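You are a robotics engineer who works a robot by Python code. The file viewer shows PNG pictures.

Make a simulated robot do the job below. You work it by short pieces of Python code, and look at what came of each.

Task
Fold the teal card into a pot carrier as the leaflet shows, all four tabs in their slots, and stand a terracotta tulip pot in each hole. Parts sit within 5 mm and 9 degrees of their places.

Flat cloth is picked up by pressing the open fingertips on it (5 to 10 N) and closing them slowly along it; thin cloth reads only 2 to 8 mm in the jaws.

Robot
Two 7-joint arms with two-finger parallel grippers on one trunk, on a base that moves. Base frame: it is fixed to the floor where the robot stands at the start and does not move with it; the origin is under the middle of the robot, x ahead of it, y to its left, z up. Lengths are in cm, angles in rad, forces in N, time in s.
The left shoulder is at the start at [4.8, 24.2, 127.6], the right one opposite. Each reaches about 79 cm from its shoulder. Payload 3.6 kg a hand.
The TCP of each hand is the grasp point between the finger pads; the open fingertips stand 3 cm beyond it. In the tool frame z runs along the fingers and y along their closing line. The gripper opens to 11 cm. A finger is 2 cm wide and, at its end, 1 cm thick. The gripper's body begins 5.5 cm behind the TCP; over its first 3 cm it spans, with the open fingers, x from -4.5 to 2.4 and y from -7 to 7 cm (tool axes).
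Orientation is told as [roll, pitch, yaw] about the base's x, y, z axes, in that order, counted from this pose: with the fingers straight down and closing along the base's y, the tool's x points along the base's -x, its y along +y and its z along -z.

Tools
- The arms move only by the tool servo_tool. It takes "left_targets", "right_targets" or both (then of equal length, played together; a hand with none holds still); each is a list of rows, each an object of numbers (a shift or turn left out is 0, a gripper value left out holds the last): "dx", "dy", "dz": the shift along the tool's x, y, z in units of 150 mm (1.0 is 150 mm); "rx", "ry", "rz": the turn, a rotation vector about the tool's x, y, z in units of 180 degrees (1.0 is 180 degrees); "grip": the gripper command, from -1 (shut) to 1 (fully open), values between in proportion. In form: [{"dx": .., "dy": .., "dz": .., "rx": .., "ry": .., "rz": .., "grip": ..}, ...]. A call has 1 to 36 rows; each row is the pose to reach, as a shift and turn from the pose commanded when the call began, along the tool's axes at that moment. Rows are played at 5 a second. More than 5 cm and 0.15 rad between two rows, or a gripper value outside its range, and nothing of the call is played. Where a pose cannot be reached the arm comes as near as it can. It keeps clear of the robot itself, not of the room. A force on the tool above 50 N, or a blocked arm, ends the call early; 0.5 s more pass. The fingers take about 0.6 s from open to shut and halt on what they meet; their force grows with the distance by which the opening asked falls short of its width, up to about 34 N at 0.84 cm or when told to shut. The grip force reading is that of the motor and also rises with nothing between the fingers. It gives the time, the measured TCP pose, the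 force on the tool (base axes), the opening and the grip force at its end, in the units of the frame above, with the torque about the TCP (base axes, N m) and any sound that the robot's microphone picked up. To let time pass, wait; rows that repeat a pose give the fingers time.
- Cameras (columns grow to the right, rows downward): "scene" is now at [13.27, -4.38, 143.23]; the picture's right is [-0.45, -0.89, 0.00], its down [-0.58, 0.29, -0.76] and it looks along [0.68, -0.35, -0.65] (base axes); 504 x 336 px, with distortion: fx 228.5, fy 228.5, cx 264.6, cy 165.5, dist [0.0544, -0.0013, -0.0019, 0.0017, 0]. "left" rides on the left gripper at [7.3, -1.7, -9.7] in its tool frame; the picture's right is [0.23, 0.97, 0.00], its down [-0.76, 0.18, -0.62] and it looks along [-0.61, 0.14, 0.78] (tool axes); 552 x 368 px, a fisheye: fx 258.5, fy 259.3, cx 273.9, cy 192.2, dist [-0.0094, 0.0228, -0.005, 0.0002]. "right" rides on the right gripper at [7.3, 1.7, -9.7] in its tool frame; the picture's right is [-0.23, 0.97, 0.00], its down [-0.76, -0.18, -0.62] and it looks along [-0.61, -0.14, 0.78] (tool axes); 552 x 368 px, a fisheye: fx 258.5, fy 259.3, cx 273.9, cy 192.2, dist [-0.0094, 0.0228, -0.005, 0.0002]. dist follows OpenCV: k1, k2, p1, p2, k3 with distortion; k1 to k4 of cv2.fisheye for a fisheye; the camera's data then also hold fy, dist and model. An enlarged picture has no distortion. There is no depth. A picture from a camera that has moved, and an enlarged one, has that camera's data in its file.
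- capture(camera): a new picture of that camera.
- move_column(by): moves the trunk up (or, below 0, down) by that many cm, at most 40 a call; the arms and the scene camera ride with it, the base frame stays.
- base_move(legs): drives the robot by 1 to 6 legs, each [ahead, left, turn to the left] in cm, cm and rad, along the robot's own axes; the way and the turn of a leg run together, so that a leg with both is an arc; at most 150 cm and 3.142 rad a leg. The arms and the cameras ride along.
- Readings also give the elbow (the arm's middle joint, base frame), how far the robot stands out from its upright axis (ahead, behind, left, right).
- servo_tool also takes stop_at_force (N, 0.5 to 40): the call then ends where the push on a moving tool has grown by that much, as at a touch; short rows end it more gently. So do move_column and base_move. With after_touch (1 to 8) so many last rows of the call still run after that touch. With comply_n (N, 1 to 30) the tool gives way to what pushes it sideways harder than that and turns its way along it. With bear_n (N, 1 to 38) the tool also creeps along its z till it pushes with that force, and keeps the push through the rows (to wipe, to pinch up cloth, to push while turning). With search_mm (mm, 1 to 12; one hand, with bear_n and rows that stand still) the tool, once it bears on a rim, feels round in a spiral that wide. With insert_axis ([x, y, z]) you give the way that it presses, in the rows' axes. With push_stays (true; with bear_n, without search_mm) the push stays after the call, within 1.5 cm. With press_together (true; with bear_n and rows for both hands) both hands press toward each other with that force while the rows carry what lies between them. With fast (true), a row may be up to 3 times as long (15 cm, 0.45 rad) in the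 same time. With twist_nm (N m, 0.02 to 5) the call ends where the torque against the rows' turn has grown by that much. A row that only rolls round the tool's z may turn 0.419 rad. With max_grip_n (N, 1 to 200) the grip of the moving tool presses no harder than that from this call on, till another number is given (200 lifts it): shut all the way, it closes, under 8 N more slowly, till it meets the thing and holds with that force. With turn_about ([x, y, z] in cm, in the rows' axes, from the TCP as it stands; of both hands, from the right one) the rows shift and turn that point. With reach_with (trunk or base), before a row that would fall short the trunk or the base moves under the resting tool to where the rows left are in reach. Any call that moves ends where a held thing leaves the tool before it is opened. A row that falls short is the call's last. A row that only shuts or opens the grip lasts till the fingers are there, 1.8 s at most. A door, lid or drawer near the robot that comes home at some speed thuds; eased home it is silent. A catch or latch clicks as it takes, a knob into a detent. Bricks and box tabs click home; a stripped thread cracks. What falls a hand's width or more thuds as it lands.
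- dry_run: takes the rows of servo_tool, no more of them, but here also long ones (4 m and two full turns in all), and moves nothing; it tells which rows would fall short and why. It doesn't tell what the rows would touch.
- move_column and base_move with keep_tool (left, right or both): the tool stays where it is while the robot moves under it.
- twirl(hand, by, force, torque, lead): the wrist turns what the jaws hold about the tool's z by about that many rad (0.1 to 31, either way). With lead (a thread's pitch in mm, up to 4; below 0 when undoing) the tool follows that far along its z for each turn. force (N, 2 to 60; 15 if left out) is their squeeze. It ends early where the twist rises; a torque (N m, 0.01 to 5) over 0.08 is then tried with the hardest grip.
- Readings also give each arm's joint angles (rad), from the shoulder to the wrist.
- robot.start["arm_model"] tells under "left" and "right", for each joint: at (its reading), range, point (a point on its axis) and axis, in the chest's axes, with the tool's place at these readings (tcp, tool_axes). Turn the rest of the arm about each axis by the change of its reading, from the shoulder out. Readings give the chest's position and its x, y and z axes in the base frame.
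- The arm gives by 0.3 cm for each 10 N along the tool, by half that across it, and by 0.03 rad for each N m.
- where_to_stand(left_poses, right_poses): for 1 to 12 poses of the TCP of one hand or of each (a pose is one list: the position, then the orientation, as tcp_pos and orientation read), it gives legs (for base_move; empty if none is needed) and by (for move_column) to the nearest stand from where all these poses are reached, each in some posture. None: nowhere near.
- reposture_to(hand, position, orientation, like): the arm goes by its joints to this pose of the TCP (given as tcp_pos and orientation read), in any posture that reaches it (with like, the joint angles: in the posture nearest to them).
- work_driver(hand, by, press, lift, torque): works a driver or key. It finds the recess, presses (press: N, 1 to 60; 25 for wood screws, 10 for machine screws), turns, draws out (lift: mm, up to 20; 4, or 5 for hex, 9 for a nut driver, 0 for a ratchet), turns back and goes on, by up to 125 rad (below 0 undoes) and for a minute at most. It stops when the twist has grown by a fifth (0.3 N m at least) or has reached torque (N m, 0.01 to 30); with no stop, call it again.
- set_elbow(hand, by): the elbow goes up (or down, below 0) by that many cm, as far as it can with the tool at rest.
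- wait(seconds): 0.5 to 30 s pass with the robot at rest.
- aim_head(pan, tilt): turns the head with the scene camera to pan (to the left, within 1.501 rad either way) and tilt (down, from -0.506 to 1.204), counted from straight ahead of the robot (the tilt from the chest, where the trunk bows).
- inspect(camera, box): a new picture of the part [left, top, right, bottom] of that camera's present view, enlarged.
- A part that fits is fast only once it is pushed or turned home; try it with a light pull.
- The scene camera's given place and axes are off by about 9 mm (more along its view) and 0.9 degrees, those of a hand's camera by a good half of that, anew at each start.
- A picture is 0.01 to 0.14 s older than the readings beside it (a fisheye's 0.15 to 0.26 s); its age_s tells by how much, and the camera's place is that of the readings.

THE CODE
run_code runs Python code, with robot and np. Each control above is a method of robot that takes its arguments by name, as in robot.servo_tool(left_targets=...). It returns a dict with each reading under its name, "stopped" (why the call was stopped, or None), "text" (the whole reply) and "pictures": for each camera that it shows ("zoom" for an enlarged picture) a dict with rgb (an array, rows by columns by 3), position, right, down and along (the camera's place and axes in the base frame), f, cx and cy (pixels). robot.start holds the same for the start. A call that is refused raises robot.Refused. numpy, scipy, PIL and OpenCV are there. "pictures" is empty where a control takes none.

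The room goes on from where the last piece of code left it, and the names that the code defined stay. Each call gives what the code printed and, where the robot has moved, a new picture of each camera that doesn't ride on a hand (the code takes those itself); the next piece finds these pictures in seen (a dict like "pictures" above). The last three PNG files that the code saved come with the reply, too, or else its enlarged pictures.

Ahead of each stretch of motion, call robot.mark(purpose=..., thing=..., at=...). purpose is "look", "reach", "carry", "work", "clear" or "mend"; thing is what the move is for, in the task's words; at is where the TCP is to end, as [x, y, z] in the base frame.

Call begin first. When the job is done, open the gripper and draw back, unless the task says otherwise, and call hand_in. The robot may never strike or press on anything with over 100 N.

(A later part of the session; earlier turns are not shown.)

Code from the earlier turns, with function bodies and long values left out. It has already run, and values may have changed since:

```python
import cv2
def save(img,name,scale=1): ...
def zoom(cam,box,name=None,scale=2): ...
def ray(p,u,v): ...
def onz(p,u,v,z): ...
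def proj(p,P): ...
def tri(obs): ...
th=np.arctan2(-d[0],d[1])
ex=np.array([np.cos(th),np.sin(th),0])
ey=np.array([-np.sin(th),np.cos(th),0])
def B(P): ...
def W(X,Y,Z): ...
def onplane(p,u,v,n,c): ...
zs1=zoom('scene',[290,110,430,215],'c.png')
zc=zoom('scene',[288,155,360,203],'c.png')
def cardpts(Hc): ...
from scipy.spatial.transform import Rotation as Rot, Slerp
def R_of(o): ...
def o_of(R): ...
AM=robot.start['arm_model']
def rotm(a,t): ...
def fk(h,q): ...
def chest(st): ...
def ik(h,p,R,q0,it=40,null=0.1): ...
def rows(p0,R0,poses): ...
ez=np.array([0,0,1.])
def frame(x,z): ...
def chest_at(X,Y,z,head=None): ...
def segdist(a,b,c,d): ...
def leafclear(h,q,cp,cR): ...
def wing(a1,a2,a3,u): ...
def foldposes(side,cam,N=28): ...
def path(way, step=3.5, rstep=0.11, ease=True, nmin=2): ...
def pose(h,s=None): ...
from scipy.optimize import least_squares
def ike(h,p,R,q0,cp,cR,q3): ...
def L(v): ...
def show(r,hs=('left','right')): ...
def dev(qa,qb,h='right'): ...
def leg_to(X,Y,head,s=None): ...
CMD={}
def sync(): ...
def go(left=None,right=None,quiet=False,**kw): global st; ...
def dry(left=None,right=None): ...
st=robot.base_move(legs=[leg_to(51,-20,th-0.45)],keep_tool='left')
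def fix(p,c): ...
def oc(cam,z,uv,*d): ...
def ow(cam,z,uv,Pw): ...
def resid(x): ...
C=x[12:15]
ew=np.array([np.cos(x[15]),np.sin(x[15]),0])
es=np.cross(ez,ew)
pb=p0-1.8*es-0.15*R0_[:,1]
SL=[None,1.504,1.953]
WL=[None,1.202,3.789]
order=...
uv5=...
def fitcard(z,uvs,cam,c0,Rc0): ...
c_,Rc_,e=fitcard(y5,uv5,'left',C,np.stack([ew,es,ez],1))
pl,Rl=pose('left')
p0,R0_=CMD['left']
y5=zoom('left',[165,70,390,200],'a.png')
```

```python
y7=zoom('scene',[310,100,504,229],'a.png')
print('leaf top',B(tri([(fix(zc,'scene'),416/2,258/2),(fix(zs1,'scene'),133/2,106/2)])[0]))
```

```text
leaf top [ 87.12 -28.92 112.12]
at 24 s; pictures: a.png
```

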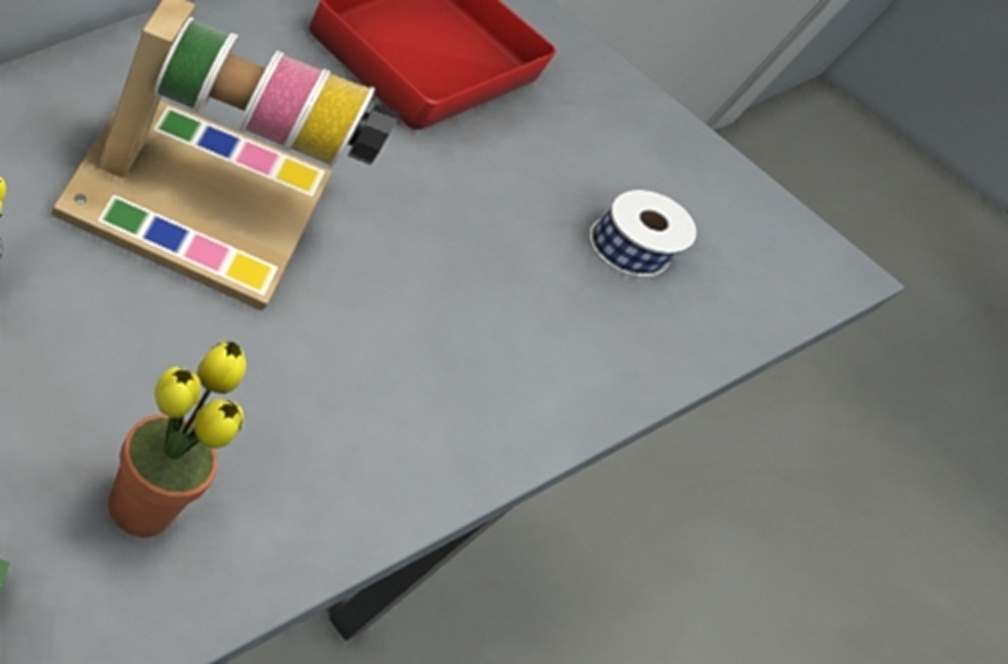

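```python
def Z(z,cam,uv,zz): return onz(fix(z,cam),uv[0]/2-.25,uv[1]/2-.25,zz)
H=85.8
for n,uv in dict(corner=(903,286),edge=(520,499),edge2=(210,662),spool_c=(632,239),spool_front=(658,272),pot_front=(160,530),pot_c=(142,502),rib=(263,309)).items(): print(n,B(Z(y7,'scene',uv,H)))
p0,R0_=CMD['left']
ps=path([(p0,R0_),(W(102.8,-15,109),R0_),(W(101.5,-26,119),R0_),(W(101,-40,120),R0_)],step=3)
d=dry(left=ps);print(len(ps),d)
if 'short' not in d:
    go(left=ps)
    y5=zoom('left',[165,70,390,200],'a.png')
```

```text
corner [  68.13 -121.66   85.8 ]
edge [ 67.54 -82.5   85.8 ]
edge2 [ 67.62 -57.03  85.8 ]
spool_c [  80.3  -106.55   85.8 ]
spool_front [  77.14 -105.88   85.8 ]
pot_front [ 76.21 -59.4   85.8 ]
pot_c [ 78.4 -59.5  85.8]
rib [ 87.42 -76.61  85.8 ]
16 every row is in reach
t 27.9 stopped: None
left B [101.06 -40.13 120.04] o [-0.002, -0.001, -2.14] F [ 0.26  0.18 -0.5 ] M [-0.01  0.02 -0.02] open 10.3 19.2 
   q [1.552, 0.119, -1.639, 1.033, 2.14, -1.799, 0.091] elbow [ 92.4  -12.88 141.14]
left joints allow a turn about the tool's z of : [3.142, -3.316]
at 28 s; pictures: scene, a.png
```

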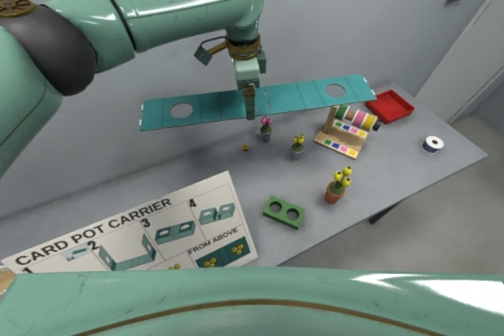

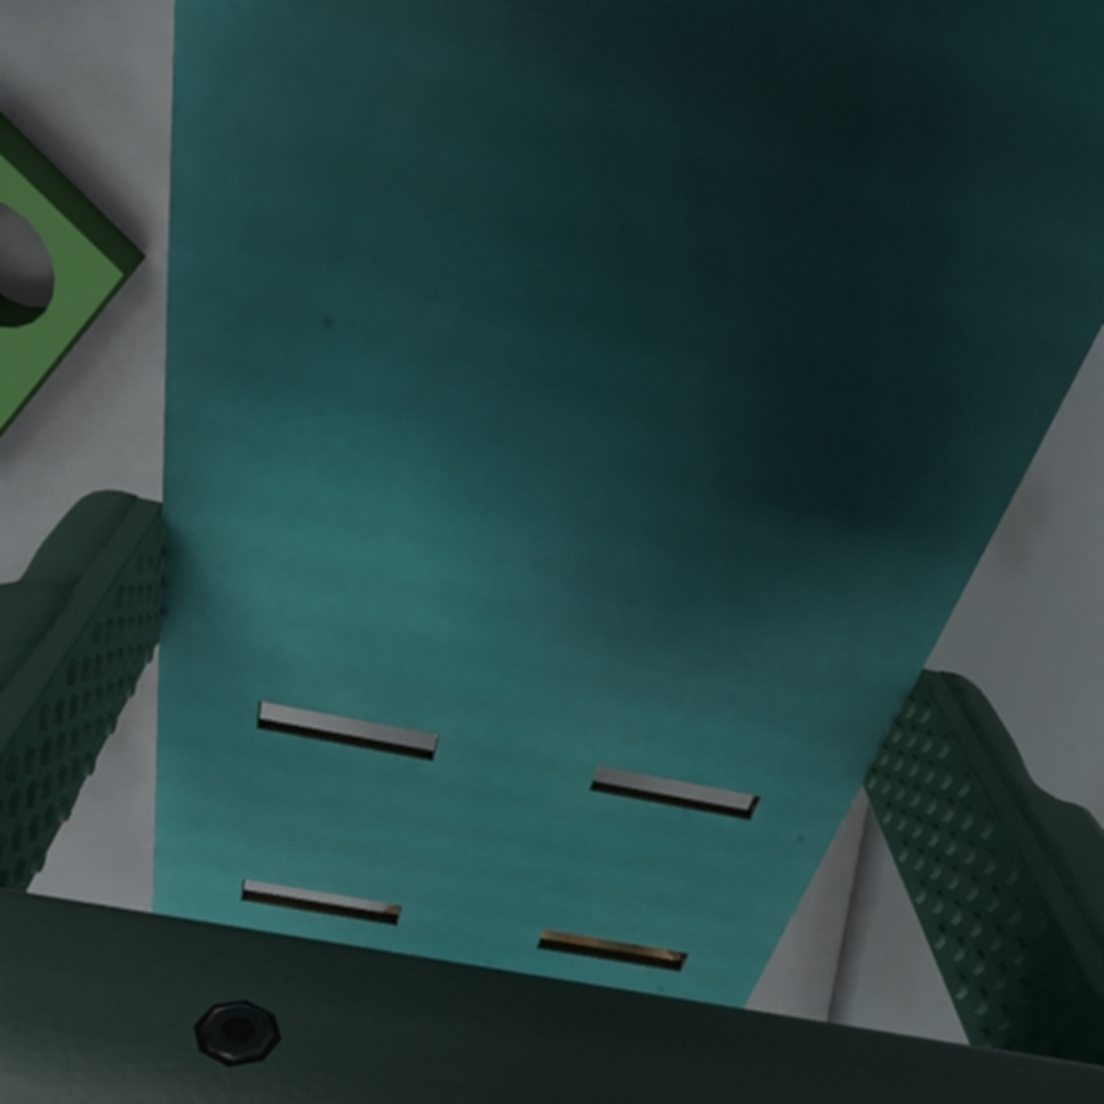

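```python
zr=zoom('right',[0,60,240,300])
img=cv2.resize(zr['rgb'],None,fx=2,fy=2,interpolation=cv2.INTER_CUBIC)
circ=np.array([W(11+34*np.cos(a),-92.5+34*np.sin(a),0) for a in np.linspace(0,2*np.pi,40)])
cv2.polylines(img,[(proj(zr,circ)*2).astype(np.int32)],True,(255,0,0),2);save(img,'a.png')
y8=zoom('scene',[130,60,390,150],'b.png')
```

```text
at 28 s; pictures: a.png, b.png
```

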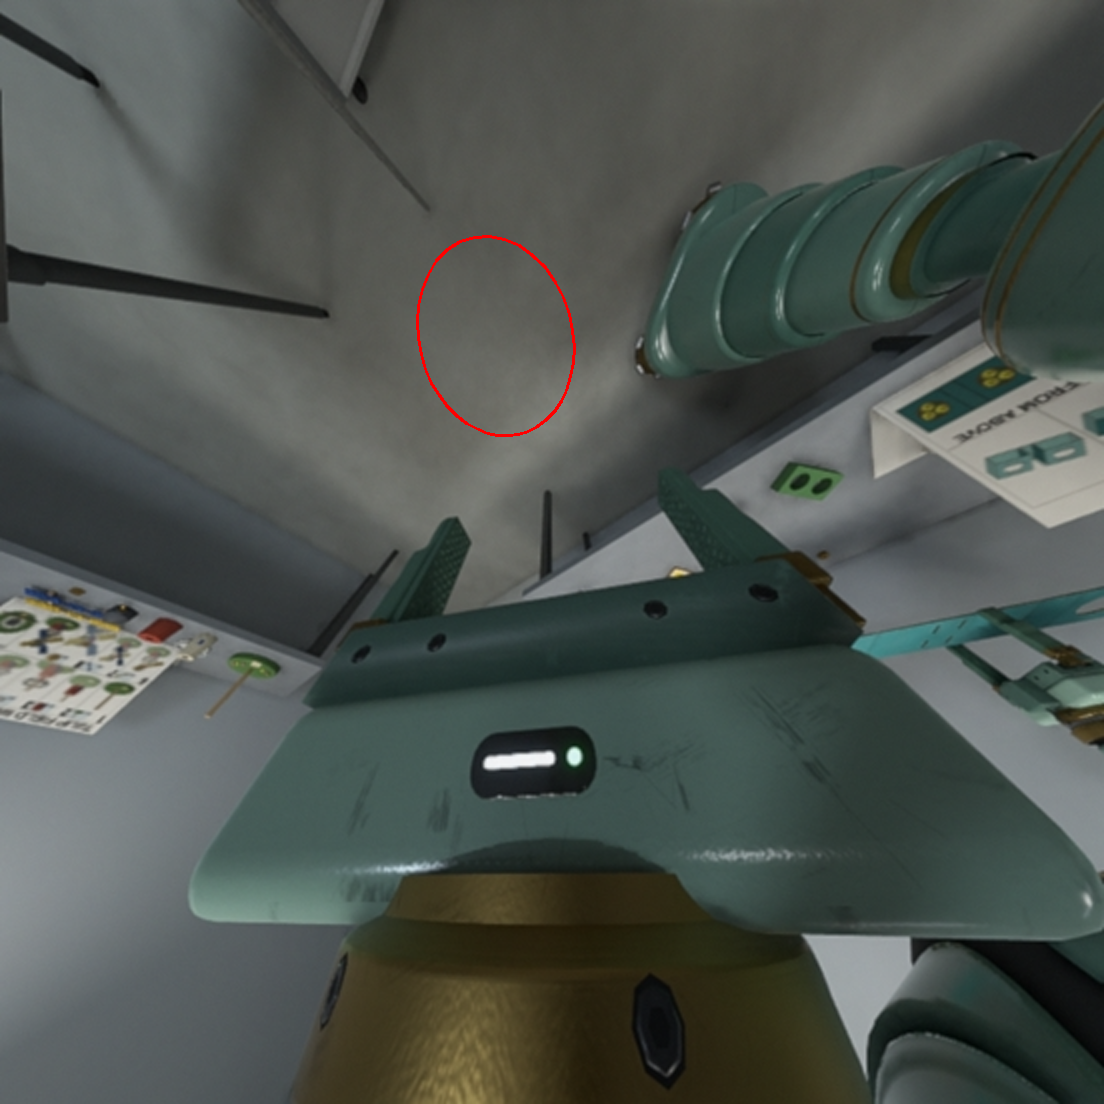

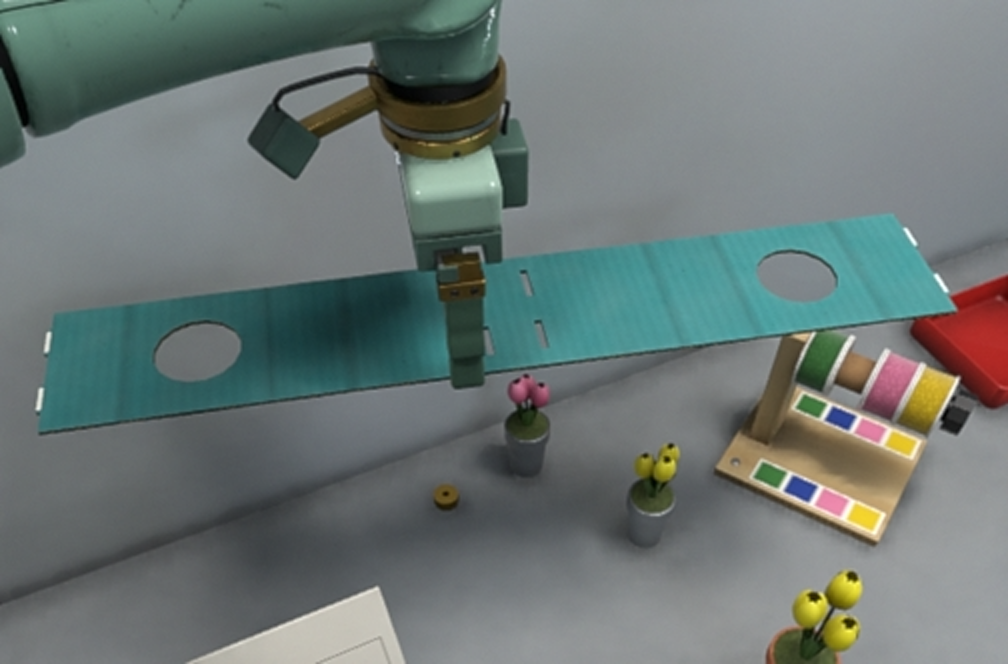

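```python
for uv in [(430,210),(328,314),(98,84),(362,100),(396,551)]: print(uv,B(Z(zr,'right',uv,0)))
for uv in [(255,0),(8,260),(5,320),(0,90)]:
    print(uv,[B(Z(zr,'right',uv,zz)) for zz in (60,75,90)])
q1=zoom('right',[0,0,200,140],'a.png')
q2=zoom('right',[40,0,120,60],'b.png')
```

```text
(430, 210) [-31.72 -81.56   0.  ]
(328, 314) [ -42.52 -137.15    0.  ]
(98, 84) [-106.52 -137.38    0.  ]
(362, 100) [-56.55 -79.81   0.  ]
(396, 551) [  42.28 -230.47    0.  ]
(255, 0) [array([-37.36, -81.17,  60.  ]), array([-26.39, -79.49,  75.  ]), array([-15.41, -77.82,  90.  ])]
(8, 260) [array([ -62.94, -155.46,   60.  ]), array([ -47.4 , -140.53,   75.  ]), array([ -31.87, -125.59,   90.  ])]
(5, 320) [array([ -63.95, -172.3 ,   60.  ]), array([ -48.23, -154.36,   75.  ]), array([ -32.52, -136.42,   90.  ])]
(0, 90) [array([ -62.72, -123.98,   60.  ]), array([ -47.22, -114.67,   75.  ]), array([ -31.72, -105.35,   90.  ])]
at 28 s; pictures: a.png, b.png
```

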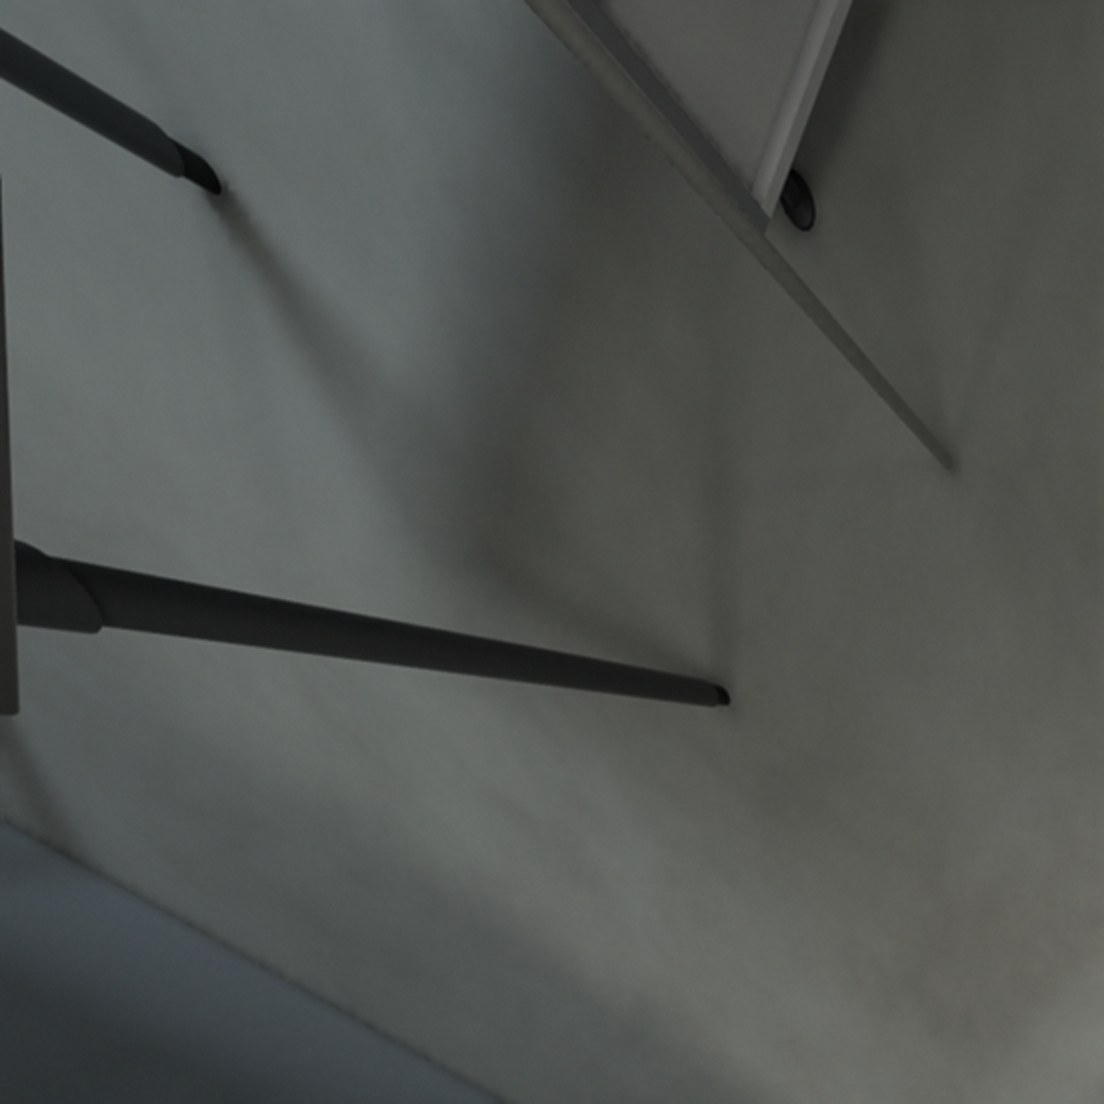

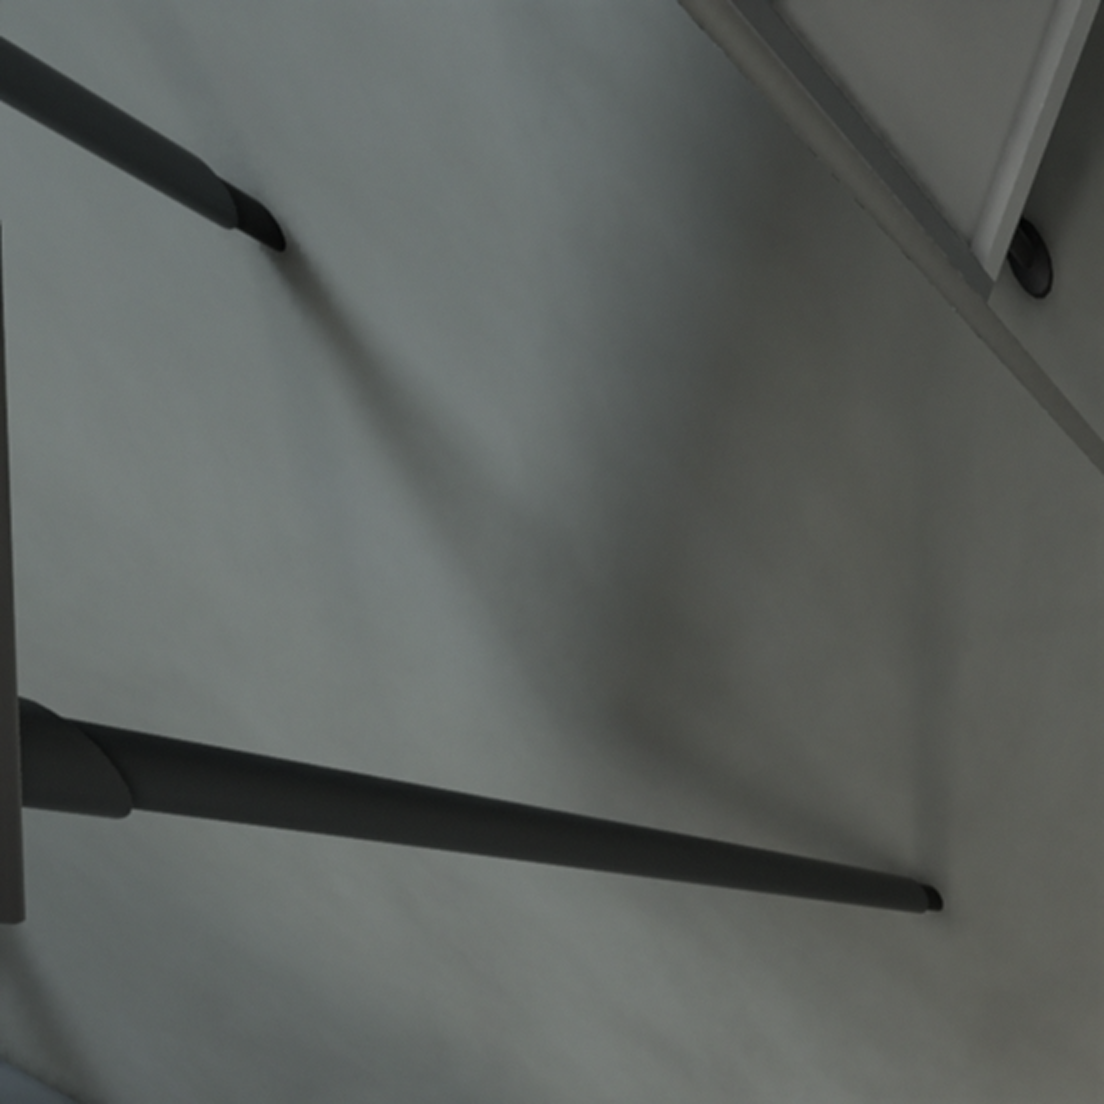

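```python
robot.mark(purpose='carry',thing='teal card',at=L(W(70,-89,89)))
st=robot.base_move(legs=[leg_to(12,-92.5,th)]); show(st); print(B(np.array(st['robot x, y, heading'])))
if st['stopped'] is None and st['left_opening']>10:
    st=robot.move_column(by=-22); show(st); print(B(np.array(st['chest position'])),st['chest axes'],st['stands out'])
sync()
L4=robot.capture(camera='left')['pictures']['left'];save(L4['rgb'],'a.png',2)
```

```text
t 34.5 stopped: None
left B [ 65.09 -89.77 120.04] o [0.001, 0.003, -1.709] F [ 0.13 -0.07 -0.1 ] M [ 0.   -0.01 -0.02] open 10.3 19.8 
   q [1.553, 0.117, -1.639, 1.028, 2.142, -1.801, 0.089] elbow [ 45.62 -68.41 141.35]
right B [  15.53 -152.66  134.45] o [0.0, 0.001, -0.323] F [-0.21  0.35  0.3 ] M [0.   0.02 0.01] open 11.01 0.0 
   q [1.82, 0.499, 1.241, 2.004, 0.597, 2.066, -0.108] elbow [  37.85 -134.69  149.59]
[ 10.97 -92.5   -0.32]
t 37.8 stopped: None
left B [ 65.03 -89.73  98.04] o [0.001, 0.0, -1.708] F [ 0.7   0.11 -0.4 ] M [ 0.03 -0.03  0.01] open 10.3 19.2 
   q [1.578, 0.216, -1.492, 1.299, 2.068, -1.936, 0.321] elbow [ 49.35 -65.43 116.99]
right B [  15.51 -152.56  112.5 ] o [0.0, 0.001, -0.323] F [-0.58 -0.49  0.7 ] M [-0.01 -0.   -0.02] open 11.01 0.0 
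   q [1.986, 0.597, 1.208, 2.007, 0.6, 2.023, -0.19] elbow [  40.12 -137.13  128.32]
[ 15.77 -92.78 120.79] [[0.9407, -0.3137, -0.1294], [0.3164, 0.9486, 0.0003], [0.1227, -0.0412, 0.9916]] [60.5, 31.8, 34.6, 66.8]
at 38 s; pictures: scene, a.png
```

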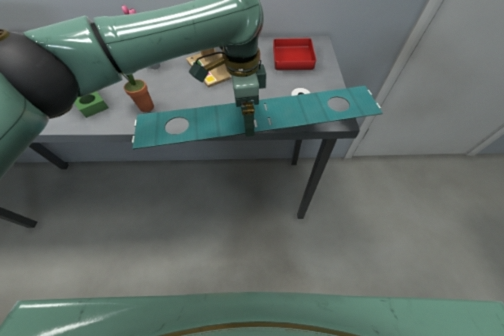

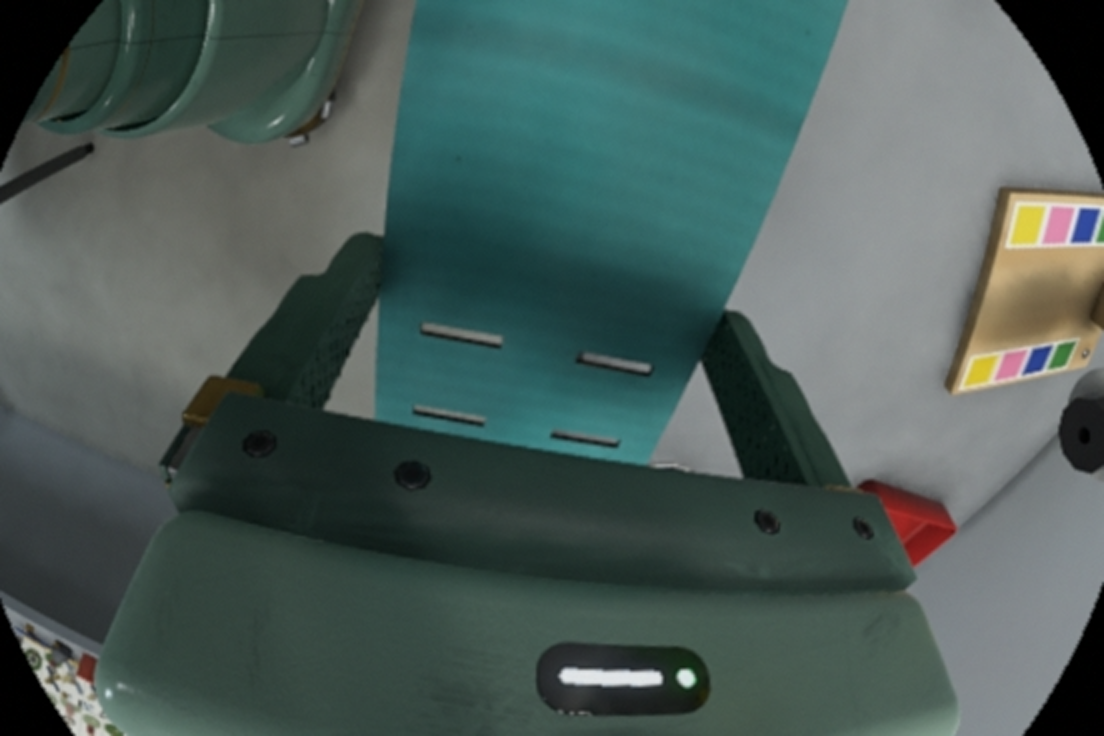

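```python
e1=zoom('scene',[30,70,210,190],'a.png');e2=zoom('scene',[250,70,400,170],'b.png')
LB,LW,LT,LF=10.42,5.13,8.72,4.9
def foldposes(side,cam,N=19,Y0=-92.8,dz=0):
    out=[]
    for t in np.linspace(0,1,N):
        o,z,a=wing(t*np.pi/2,t*np.pi/2,t*np.pi/2,2.4)
        out.append((W(64,Y0+side*o,H+.15+z+dz),rotm(ex,side*a)@frame(-cam*side*ey,ex)))
    return out
for dz in (0,6,12):
  for cam in (1,-1):
    f=foldposes(-1,cam,dz=dz)
    ps=path([CMD['right'],(f[0][0]-7*ex,f[0][1])],ease=False)
    ps=ps[2::3]+[ps[-1]]
    print(dz,cam,len(ps),dry(right=ps+f))
```

```text
0 1 7 right hand would fall short: row 6, 7, 8, 9, 10, 11, 12, 13, 14, 15, 16, 17, 18, 19, 20, 21, 22, 23, 24, 25, 26 (row 6: joint 1, 3 at its end (1 is at the shoulder); short by 4.3 cm and 0.14 rad; another posture of the arm reaches the last pose; with reach_with the robot looks for a place from which the rows are in reach)
0 -1 7 right hand would fall short: row 2, 3, 4, 5, 6, 7, 8, 9, 10, 11, 12, 13, 14, 15, 16, 17, 18, 19, 20, 21, 22, 23, 24, 25, 26 (row 2: joint 4 at its end (1 is at the shoulder); short by 4.4 cm and 0.157 rad; another posture of the arm reaches the last pose; with reach_with the robot looks for a place from which the rows are in reach)
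6 1 7 right hand would fall short: row 6, 7, 8, 9, 10, 11, 12, 13, 14, 15, 16, 17, 18, 19, 20, 21, 22, 23, 24, 25, 26 (row 6: joint 1, 3 at its end (1 is at the shoulder); short by 5.5 cm and 0.192 rad; another posture of the arm reaches the last pose; with reach_with the robot looks for a place from which the rows are in reach)
6 -1 7 right hand would fall short: row 2, 3, 4, 5, 6, 7, 8, 9, 10, 11, 12, 13, 14, 15, 16, 17, 18, 19, 20, 21, 22, 23, 24, 25, 26 (row 2: joint 4 at its end (1 is at the shoulder); short by 3.9 cm and 0.14 rad; another posture of the arm reaches the last pose; with reach_with the robot looks for a place from which the rows are in reach)
12 1 7 right hand would fall short: row 4, 5, 6, 7, 8, 9, 10, 11, 12, 13, 14, 15, 16, 17, 18, 19, 20, 21, 22, 23, 24, 25, 26 (row 4: joint 4 at its end (1 is at the shoulder); short by 1.7 cm and 0.07 rad; another posture of the arm reaches the last pose; with reach_with the robot looks for a place from which the rows are in reach)
12 -1 7 right hand would fall short: row 2, 3, 4, 5, 6, 7, 8, 9, 10, 11, 12, 13, 14, 15, 16, 17, 18, 19, 20, 21, 22, 23, 24, 25, 26 (row 2: joint 4 at its end (1 is at the shoulder); short by 3.5 cm and 0.14 rad; another posture of the arm reaches the last pose; with reach_with the robot looks for a place from which the rows are in reach)
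at 38 s; pictures: scene, a.png, b.png
```

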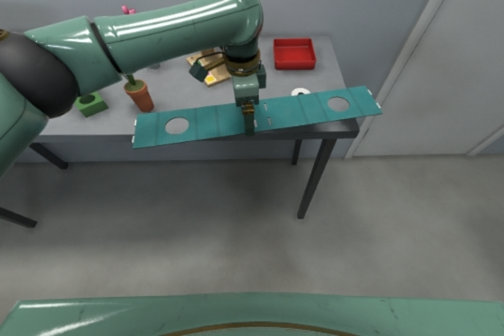

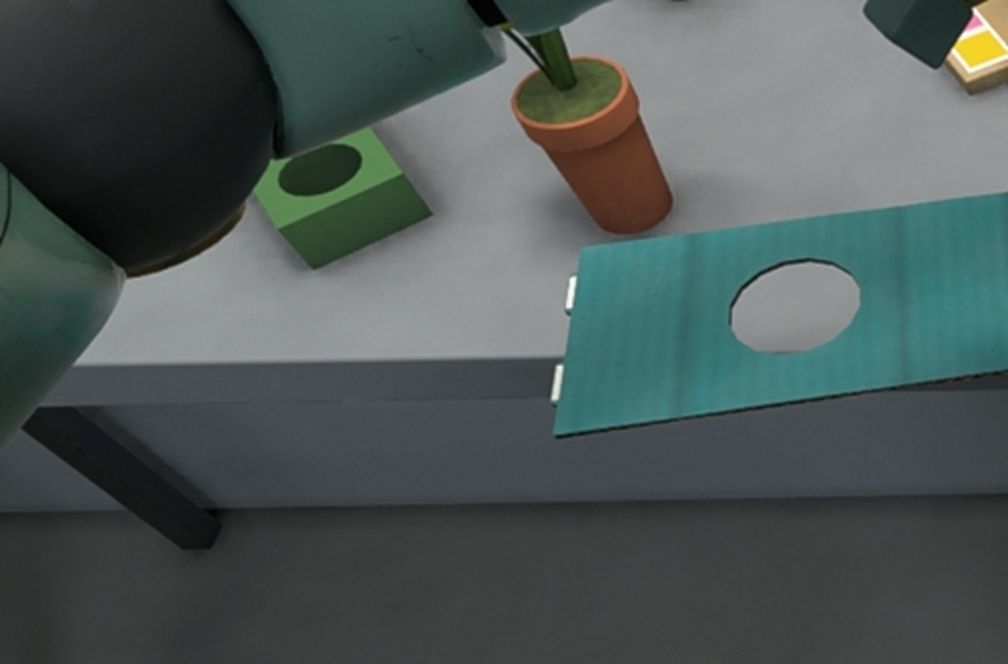

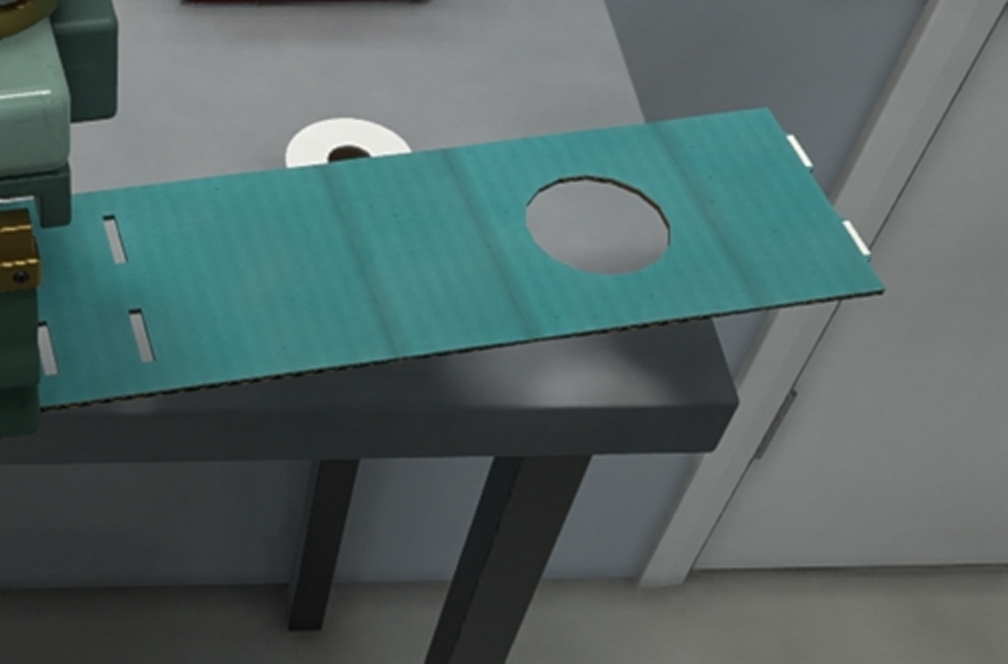

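```python
for z,uv in [(e1,(75,366)),(e1,(555,358)),(e2,(738,403)),(e2,(500,406)),(e1,(315,268))]: print(B(Z(z,'scene',uv,H)))
print('corner',B(tri([(fix(e2,'scene'),738/2,403/2),(fix(y7,'scene'),903/2,286/2)])[0]))
cp,cR=chest(st);qa=np.array(st['right_joint angles'])
f=foldposes(-1,1)
for q3 in (.3,0,-.3,-.6):
  for w0 in ([0,.3,1.5],[1.5,-.5,0],[-1.2,-.5,2.5]):
    q2,e=ike('right',f[0][0]-7*ex,f[0][1],np.array([0,0,q3,1.6]+w0),cp,cR,q3)
    print(q2,round(e,3),np.array(dev(qa,q2)))
q2,e=ike('right',f[0][0]-7*ex,f[0][1],np.array([0,0,0,1.6,0,.3,1.5]),cp,cR,0)
ps=[]
for t in np.linspace(0,1,13)[1:]:
    p,R,_,_=fk('right',qa+t*(q2-qa));ps.append((cp+cR@p,Rot.from_matrix(cR@R).as_matrix()))
print(np.array([B(p[0]) for p in ps]).T)
print(dry(right=ps+f))
```

```text
[ 67.43 -34.11  85.8 ]
[ 67.62 -57.68  85.8 ]
[  68.3  -121.41   85.8 ]
[  68.27 -111.09   85.8 ]
[ 74.   -43.37  85.8 ]
corner [  68.04 -121.28   86.07]
[-0.16 -0.27  0.3   1.87 -1.68  0.45  2.85] 0.0 [35.94 85.95 62.3 ]
[-0.16 -0.27  0.3   1.87  1.69 -0.45 -0.07] 0.0 [32.65 85.95 62.57]
[-0.16 -0.27  0.3   1.87 -1.68  0.45  2.85] 0.0 [35.94 85.95 62.3 ]
[-0.22  0.08  0.    1.87  0.12  0.06  1.5 ] 0.0 [35.98 85.95 62.45]
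[-0.22  0.06  0.02  1.87  2.86 -0.06 -1.2 ] 0.0 [37.4  85.95 65.81]
[-0.22  0.08  0.    1.87  0.12  0.06  1.5 ] 0.0 [35.98 85.95 62.45]
[-0.16  0.42 -0.3   1.87  1.45  0.45  0.21] 0.0 [37.82 85.95 63.93]
[-0.22  0.06  0.02  1.87  2.86 -0.06 -1.2 ] 0.001 [37.4  85.95 65.81]
[-0.16  0.42 -0.3   1.87  1.45  0.45  0.21] 0.0 [37.82 85.95 63.93]
[-0.02  0.67 -0.6   1.87  1.52  0.79  0.16] 0.0 [40.63 85.95 64.87]
[-0.02  0.67 -0.6   1.87  1.52  0.79  0.16] 0.0 [40.63 85.95 64.87]
[-0.02  0.67 -0.6   1.87  1.52  0.79  0.16] 0.0 [40.63 85.95 64.87]
[[  12.1    11.08   12.95   17.8    25.25   34.38   43.96   52.62   59.05   62.23   61.57   57.  ]
 [-152.33 -152.07 -151.58 -150.7  -149.26 -147.15 -144.27 -140.6  -136.17 -131.07 -125.44 -119.47]
 [ 117.    123.05  129.53  135.24  138.96  139.72  136.97  130.68  121.34  109.91   97.66   85.95]]
right hand would fall short: row 9, 10, 11, 12, 13, 14, 15, 16, 17, 18, 19, 20, 21, 22, 23, 24, 25, 26, 27, 28, 29, 30, 31 (row 9: joint 3, 6 at its end (1 is at the shoulder); short by 1.5 cm and 0.646 rad; another posture of the arm reaches the last pose; with reach_with the robot looks for a place from which the rows are in reach)
at 38 s; pictures: scene
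```

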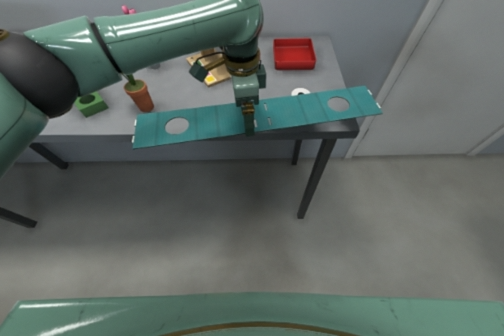

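```python
def chest_at(X,Y,z,head=None):
    head=th if head is None else head
    pitch=np.polyval(np.polyfit([120.8,127.7,142.65],[.1298,.0792,.0175],2),z); dx=37.3*np.sin(pitch)
    Rz=rotm(ez,head); return W(X,Y,z)+Rz@np.array([dx,0,0]),Rz@rotm([0,1,0],pitch)
def ikj(h,p,R,q0,cp,cR,j,val):
    rg=np.array(AM[h]['range']);pl_,Rl_=cR.T@(p-cp),cR.T@R
    def f(q):
        pp,RR,pts,_=fk(h,q); return np.r_[(pl_-pp)/10,Rot.from_matrix(Rl_@RR.T).as_rotvec()*3,0.1*(q[j]-val)]
    s=least_squares(f,np.clip(q0,rg[:,0]+.01,rg[:,1]-.01),bounds=(rg[:,0],rg[:,1]))
    return s.x,np.linalg.norm(s.fun[:6])
for zc_ in (120.8,114,110):
    cp2,cR2=chest_at(11,-92.5,zc_,th-.02);q=np.array([0,0,0,1.8,0.3,-.3,1.5]);print(zc_,B(cp2))
    for i,(p,R) in enumerate([(f[0][0]-5*ex,f[0][1])]+f):
        q,e=ikj('right',p,R,q,cp2,cR2,1,0.05)
        if i%2==1 or i==0: print('  ',i,q,round(e,3))
    print('  hold',ike('left',W(70.2,-89.2,89),frame(ey,-ez),np.array(st['left_joint angles']),cp2,cR2,-1.5))
```

```text
120.8 [ 15.83 -92.6  120.8 ]
   0 [-0.15  0.05  0.03  1.82 -0.75  0.06  2.35] 0.0
   1 [ 0.    0.05  0.02  1.68 -1.11  0.04  2.71] 0.0
   3 [-0.    0.05 -0.    1.86  0.11 -0.19  1.08] 0.0
   5 [ 0.02  0.05 -0.08  2.   -0.12 -0.37  0.86] 0.0
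   7 [ 0.07  0.05 -0.22  2.07 -0.31 -0.55  0.58] 0.0
   9 [ 0.13  0.05 -0.38  2.07 -0.49 -0.7   0.28] 0.0
   11 [ 0.19  0.05 -0.54  2.   -0.65 -0.82 -0.02] 0.0
   13 [ 0.26  0.05 -0.68  1.89 -0.78 -0.91 -0.32] 0.0
   15 [ 0.31  0.05 -0.79  1.76 -0.89 -0.98 -0.63] 0.0
   17 [ 0.34  0.05 -0.87  1.62 -0.97 -1.02 -0.97] 0.0
   19 [ 0.35  0.05 -0.9   1.51 -1.06 -1.02 -1.35] 0.0
  hold (array([ 1.44,  0.04, -1.5 ,  0.82,  1.86, -1.72, -0.24]), np.float64(5.726807847273448e-15))
114 [ 18.17 -92.64 114.  ]
   0 [-0.17  0.05  0.04  2.12  0.29 -0.22  1.46] 0.0
   1 [-0.01  0.05  0.03  1.99  0.26 -0.26  1.5 ] 0.0
   3 [ 0.03  0.05  0.01  2.14  0.17 -0.47  1.17] 0.0
   5 [ 0.09  0.05 -0.08  2.25  0.05 -0.67  0.84] 0.0
   7 [ 0.17  0.05 -0.23  2.3  -0.1  -0.84  0.51] 0.0
   9 [ 0.25  0.05 -0.41  2.28 -0.27 -0.99  0.18] 0.0
   11 [ 0.32  0.05 -0.58  2.21 -0.42 -1.08 -0.14] 0.0
   13 [ 0.37  0.05 -0.72  2.11 -0.55 -1.14 -0.48] 0.0
   15 [ 0.4   0.05 -0.82  1.99 -0.66 -1.17 -0.84] 0.0
   17 [ 0.39  0.05 -0.87  1.88 -0.77 -1.14 -1.22] 0.0
   19 [ 0.36  0.05 -0.87  1.79 -0.88 -1.08 -1.65] 0.0
  hold (array([ 1.61,  0.16, -1.5 ,  1.11,  2.02, -1.88, -0.  ]), np.float64(4.391943666971389e-12))
110 [ 19.76 -92.68 110.  ]
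   0 [-0.16  0.05  0.06  2.29  0.26 -0.37  1.57] 0.0
   1 [ 0.01  0.05  0.04  2.15  0.25 -0.42  1.6 ] 0.0
   3 [ 0.07  0.05  0.02  2.29  0.22 -0.64  1.22] 0.0
   5 [ 0.16  0.05 -0.08  2.38  0.13 -0.86  0.87] 0.0
   7 [ 0.27  0.05 -0.25  2.42 -0.01 -1.05  0.52] 0.0
   9 [ 0.36  0.05 -0.44  2.4  -0.16 -1.2   0.18] 0.0
   11 [ 0.44  0.05 -0.62  2.32 -0.3  -1.29 -0.16] 0.0
   13 [ 0.48  0.05 -0.77  2.22 -0.42 -1.33 -0.51] 0.0
   15 [ 0.5   0.05 -0.86  2.11 -0.53 -1.33 -0.89] 0.0
   17 [ 0.47  0.05 -0.9   2.02 -0.64 -1.28 -1.31] 0.0
   19 [ 0.41  0.05 -0.89  1.94 -0.76 -1.19 -1.77] 0.0
  hold (array([ 1.73,  0.2 , -1.5 ,  1.23,  2.12, -1.95,  0.11]), np.float64(2.406156015243336e-12))
at 38 s; pictures: none, as the robot has not moved
```

```python
ew=rotm(ez,th+.007)@np.array([1.,0,0]);es=np.cross(ez,ew)
RG=frame(es,-ez);G=W(70.3,-89.2,88.97)
robot.mark(purpose='carry',thing='teal card',at=L(G))
st=robot.move_column(by=-6.5); show(st); sync();print(B(np.array(st['chest position'])),st['chest axes'])
ps=path([CMD['left'],(G+1.8*ez-.4*ex,RG),(G+.7*ez,RG)],step=1.5,rstep=.05)
go(left=ps)
go(left=[(G+dz*ez,RG) for dz in (.45,.25,.1,-.05,-.2,-.3,-.4)],stop_at_force=4)
y5=zoom('left',[165,70,390,200],'a.png')
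e2=zoom('scene',[130,70,380,170],'b.png')
```

```text
t 39.2 stopped: None
left B [ 65.08 -89.75  91.61] o [-0.003, 0.001, -1.707] F [-0.1  -0.35 -1.  ] M [ 0.02 -0.02 -0.05] open 10.3 19.2 
   q [1.684, 0.255, -1.55, 1.415, 2.107, -1.899, 0.384] elbow [ 51.41 -64.48 111.3 ]
right B [  15.5  -152.58  105.96] o [0.0, -0.001, -0.323] F [-0.18  0.26 -0.2 ] M [-0.   -0.02  0.  ] open 11.01 0.0 
   q [2.098, 0.651, 1.173, 1.997, 0.593, 1.997, -0.229] elbow [  40.35 -138.58  122.26]
[ 18.09 -92.83 114.09] [[0.931, -0.3105, -0.192], [0.3164, 0.9486, 0.0002], [0.1821, -0.0609, 0.9814]]
t 40.6 stopped: None
left B [ 70.25 -89.28  89.63] o [0.006, 0.002, -1.864] F [-0.33 -0.63 -0.5 ] M [-0.01 -0.    0.01] open 10.3 19.4 
   q [1.618, 0.164, -1.485, 1.122, 2.018, -1.899, 0.021] elbow [ 51.48 -67.23 109.27]
left joints allow a turn about the tool's z of : [3.142, -3.491]
t 42.4 stopped: stopped in row 6 (left hand): the force on the tool changed by as much as was asked; the commanded pose now lies on the row's line, as far along as the tool got
left B [ 70.44 -89.36  89.04] o [0.005, 0.001, -1.864] F [ 1.03 -0.62  2.4 ] M [-0.06  0.05 -0.03] open 10.3 19.4 
   q [1.606, 0.159, -1.484, 1.108, 2.002, -1.887, 0.007] elbow [ 51.39 -67.19 109.02]
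left joints allow a turn about the tool's z of : [3.142, -3.491]
stopped in row 6 (left hand) : the force on the tool changed by as much as was asked; the commanded pose now lies on the row's line, as far along as the tool got
at 42 s; pictures: scene, a.png, b.png
```

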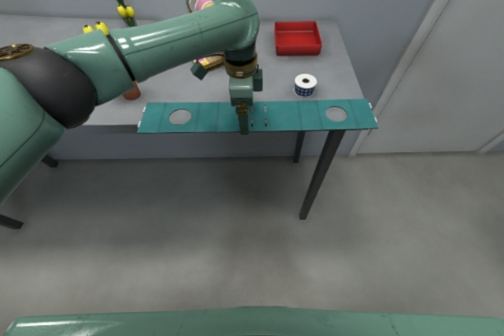

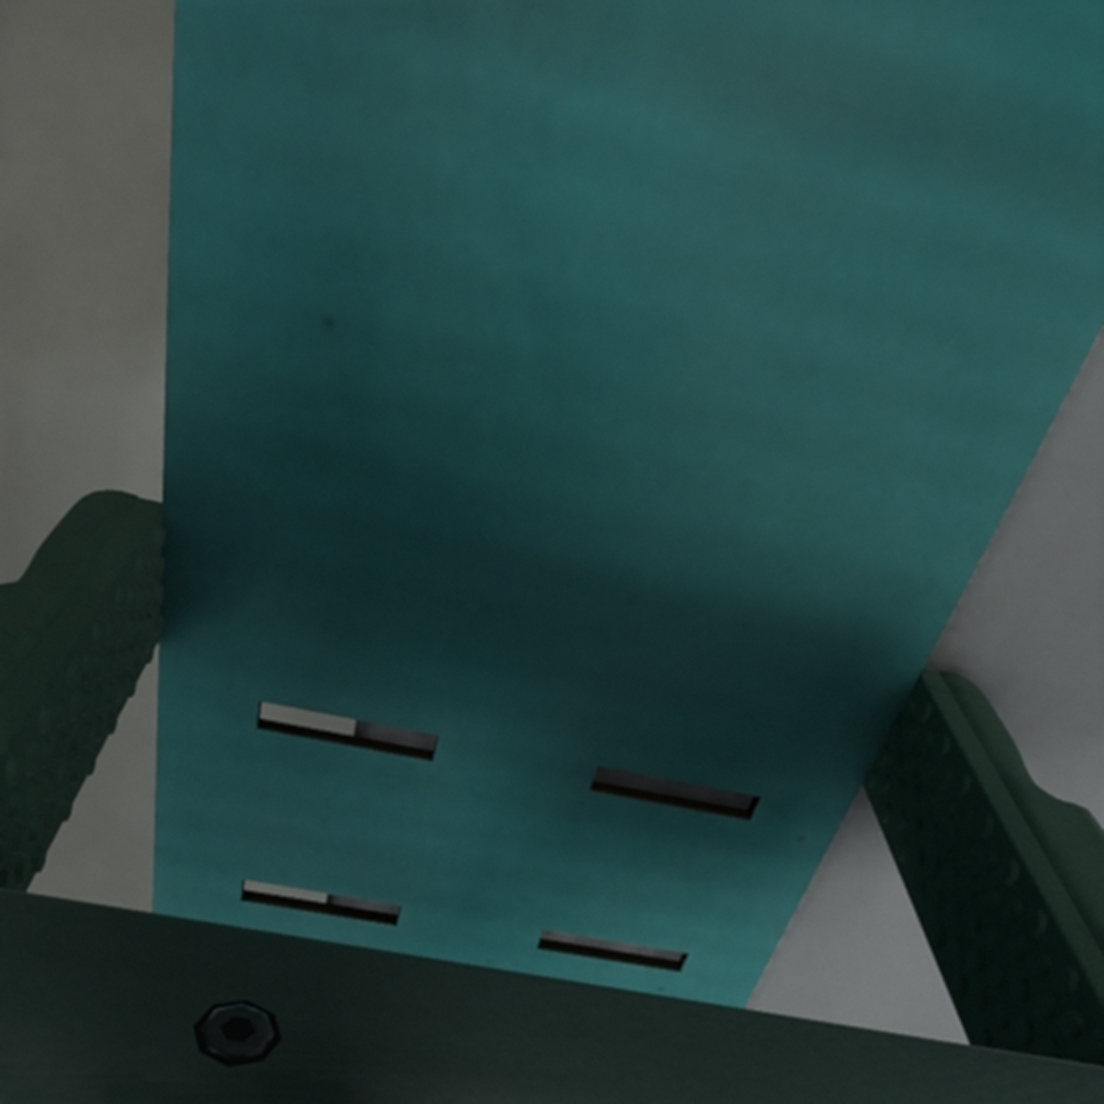

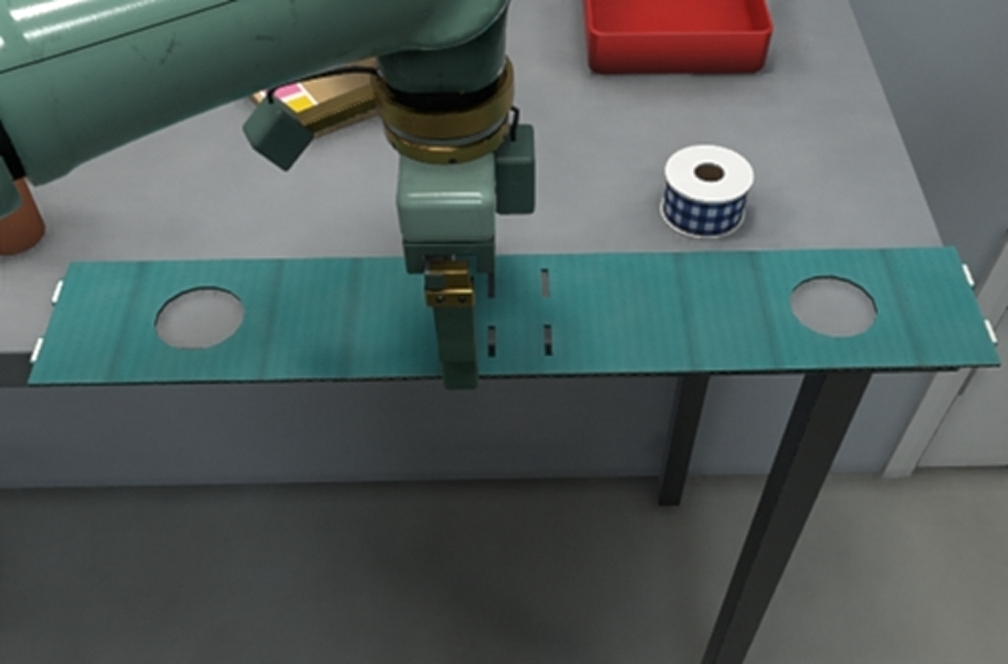

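```python
pl,Rl=pose('left')
C=pl+Rl@np.array([-3.62,-0.01,2.95]);print(B(C))
stL=st
UG=2.4
Rp=frame(es,ew)
Gp=C-es*(LB+LW+LT+UG)-6.0*ew-0.15*ez
pre=Gp-8*ew-6*es+2*ez
cp,cR=chest(st)
q2,e=ikj('right',pre,Rp,np.array([-.17,.05,.04,2.1,.3,-.25,1.46]),cp,cR,1,.2);print(q2,e)
robot.mark(purpose='reach',thing="teal card's right end flap",at=L(Gp))
try:
    st=robot.reposture_to(hand='right',position=L(pre),orientation=o_of(Rp),like=L(q2)); show(st); CMD['right']=pose('right')
except robot.Refused as e: print('refused',e)
```

```text
[ 70.47 -92.98  86.09]
[-0.24  0.2   0.18  2.18  0.61 -0.24  1.35] 6.040391515397e-11
t 47.9 stopped: None
left B [ 70.43 -89.36  89.04] o [0.005, 0.002, -1.864] F [-0.16 -0.15  1.4 ] M [-0.03  0.06  0.  ] open 10.3 19.9 
   q [1.606, 0.159, -1.484, 1.108, 2.004, -1.887, 0.007] elbow [ 51.39 -67.19 109.02]
right B [  56.73 -125.78   87.99] o [1.571, 0.003, -1.869] F [ 0.3   0.72 -0.3 ] M [ 0.04  0.   -0.05] open 11.01 0.0 
   q [-0.065, 1.091, -0.524, 2.19, 1.745, 0.97, 0.12] elbow [  17.28 -143.8    97.71]
at 48 s; pictures: scene
```

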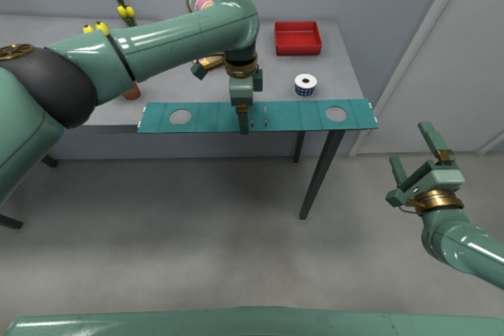

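```python
def flap_pose(side,a1,a2,a3,cam=1,wt=-6.0):
    o,z,a=wing(a1,a2,a3,UG)
    return (C+side*es*o+wt*ew+(z-.15)*ez,rotm(ew,side*a)@frame(-cam*side*es,ew))
f=[flap_pose(-1,*(3*[t*np.pi/2])) for t in np.linspace(0,1,28)]
print(dry(right=f))
print(st['text'])
R3=robot.capture(camera='right')['pictures']['right'];save(R3['rgb'],'a.png',2)
cp,cR=chest(st);q=np.array(st['right_joint angles'])
for j2 in (1.0,.8,.6,.5,.4,.3,.2,.1,0):
    q,e=ikj('right',*CMD['right'],q,cp,cR,1,j2);print(q,B(cp+cR@fk('right',q)[2][3]))
```

```text
every row is in reach
time_s: 47.9
left_tcp_pos: [40.74, -106.23, 89.04]
left_orientation: [0.005, 0.002, -1.864]
left_ft_force: [-0.2, -0.1, 1.4]
left_moment: [-0.01, 0.07, 0.0]
left_opening: 10.3
left_grip_force: 19.9
left_joint angles: [1.606, 0.159, -1.484, 1.108, 2.004, -1.887, 0.007]
left_elbow: [29.14, -79.41, 109.02]
right_tcp_pos: [16.85, -136.95, 87.99]
right_orientation: [1.571, 0.003, -1.869]
right_ft_force: [0.5, 0.6, -0.3]
right_moment: [0.04, -0.01, -0.05]
right_opening: 11.01
right_grip_force: 0.0
right_joint angles: [-0.065, 1.091, -0.524, 2.19, 1.745, 0.97, 0.12]
right_elbow: [-26.16, -142.45, 97.71]
trunk travel left (down, up): [-25.4, 50.9]
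robot x, y, heading: [-16.96, -91.57, -0.319]
stands out: [65.8, 31.8, 33.1, 59.0]
chest position: [-10.44, -94.03, 114.13]
chest axes: [[0.9309, -0.3104, -0.1924], [0.3164, 0.9486, 0.0001], [0.1825, -0.061, 0.9813]]
head pan, tilt: [-0.002, 1.0]
[-0.14  1.   -0.4   2.19  1.78  0.86  0.08] [  15.59 -142.66   96.05]
[-0.24  0.8  -0.2   2.19  1.89  0.62 -0.02] [  12.3  -138.94   92.44]
[-0.27  0.6  -0.05  2.19  2.09  0.4  -0.22] [  10.1  -134.4    89.33]
[-0.27  0.5   0.01  2.19  2.28  0.31 -0.43] [   9.41 -131.88   87.98]
[-0.27  0.4   0.07  2.19  2.62  0.23 -0.78] [   9.   -129.22   86.79]
[-0.26  0.35  0.1   2.19  2.86  0.21 -1.04] [   8.89 -127.83   86.24]
[-0.26  0.35  0.1   2.19  2.86  0.21 -1.04] [   8.89 -127.82   86.24]
[-0.26  0.35  0.1   2.19  2.86  0.21 -1.04] [   8.89 -127.8    86.24]
[-0.26  0.35  0.1   2.19  2.86  0.21 -1.04] [   8.89 -127.79   86.23]
at 48 s; pictures: scene, a.png
```

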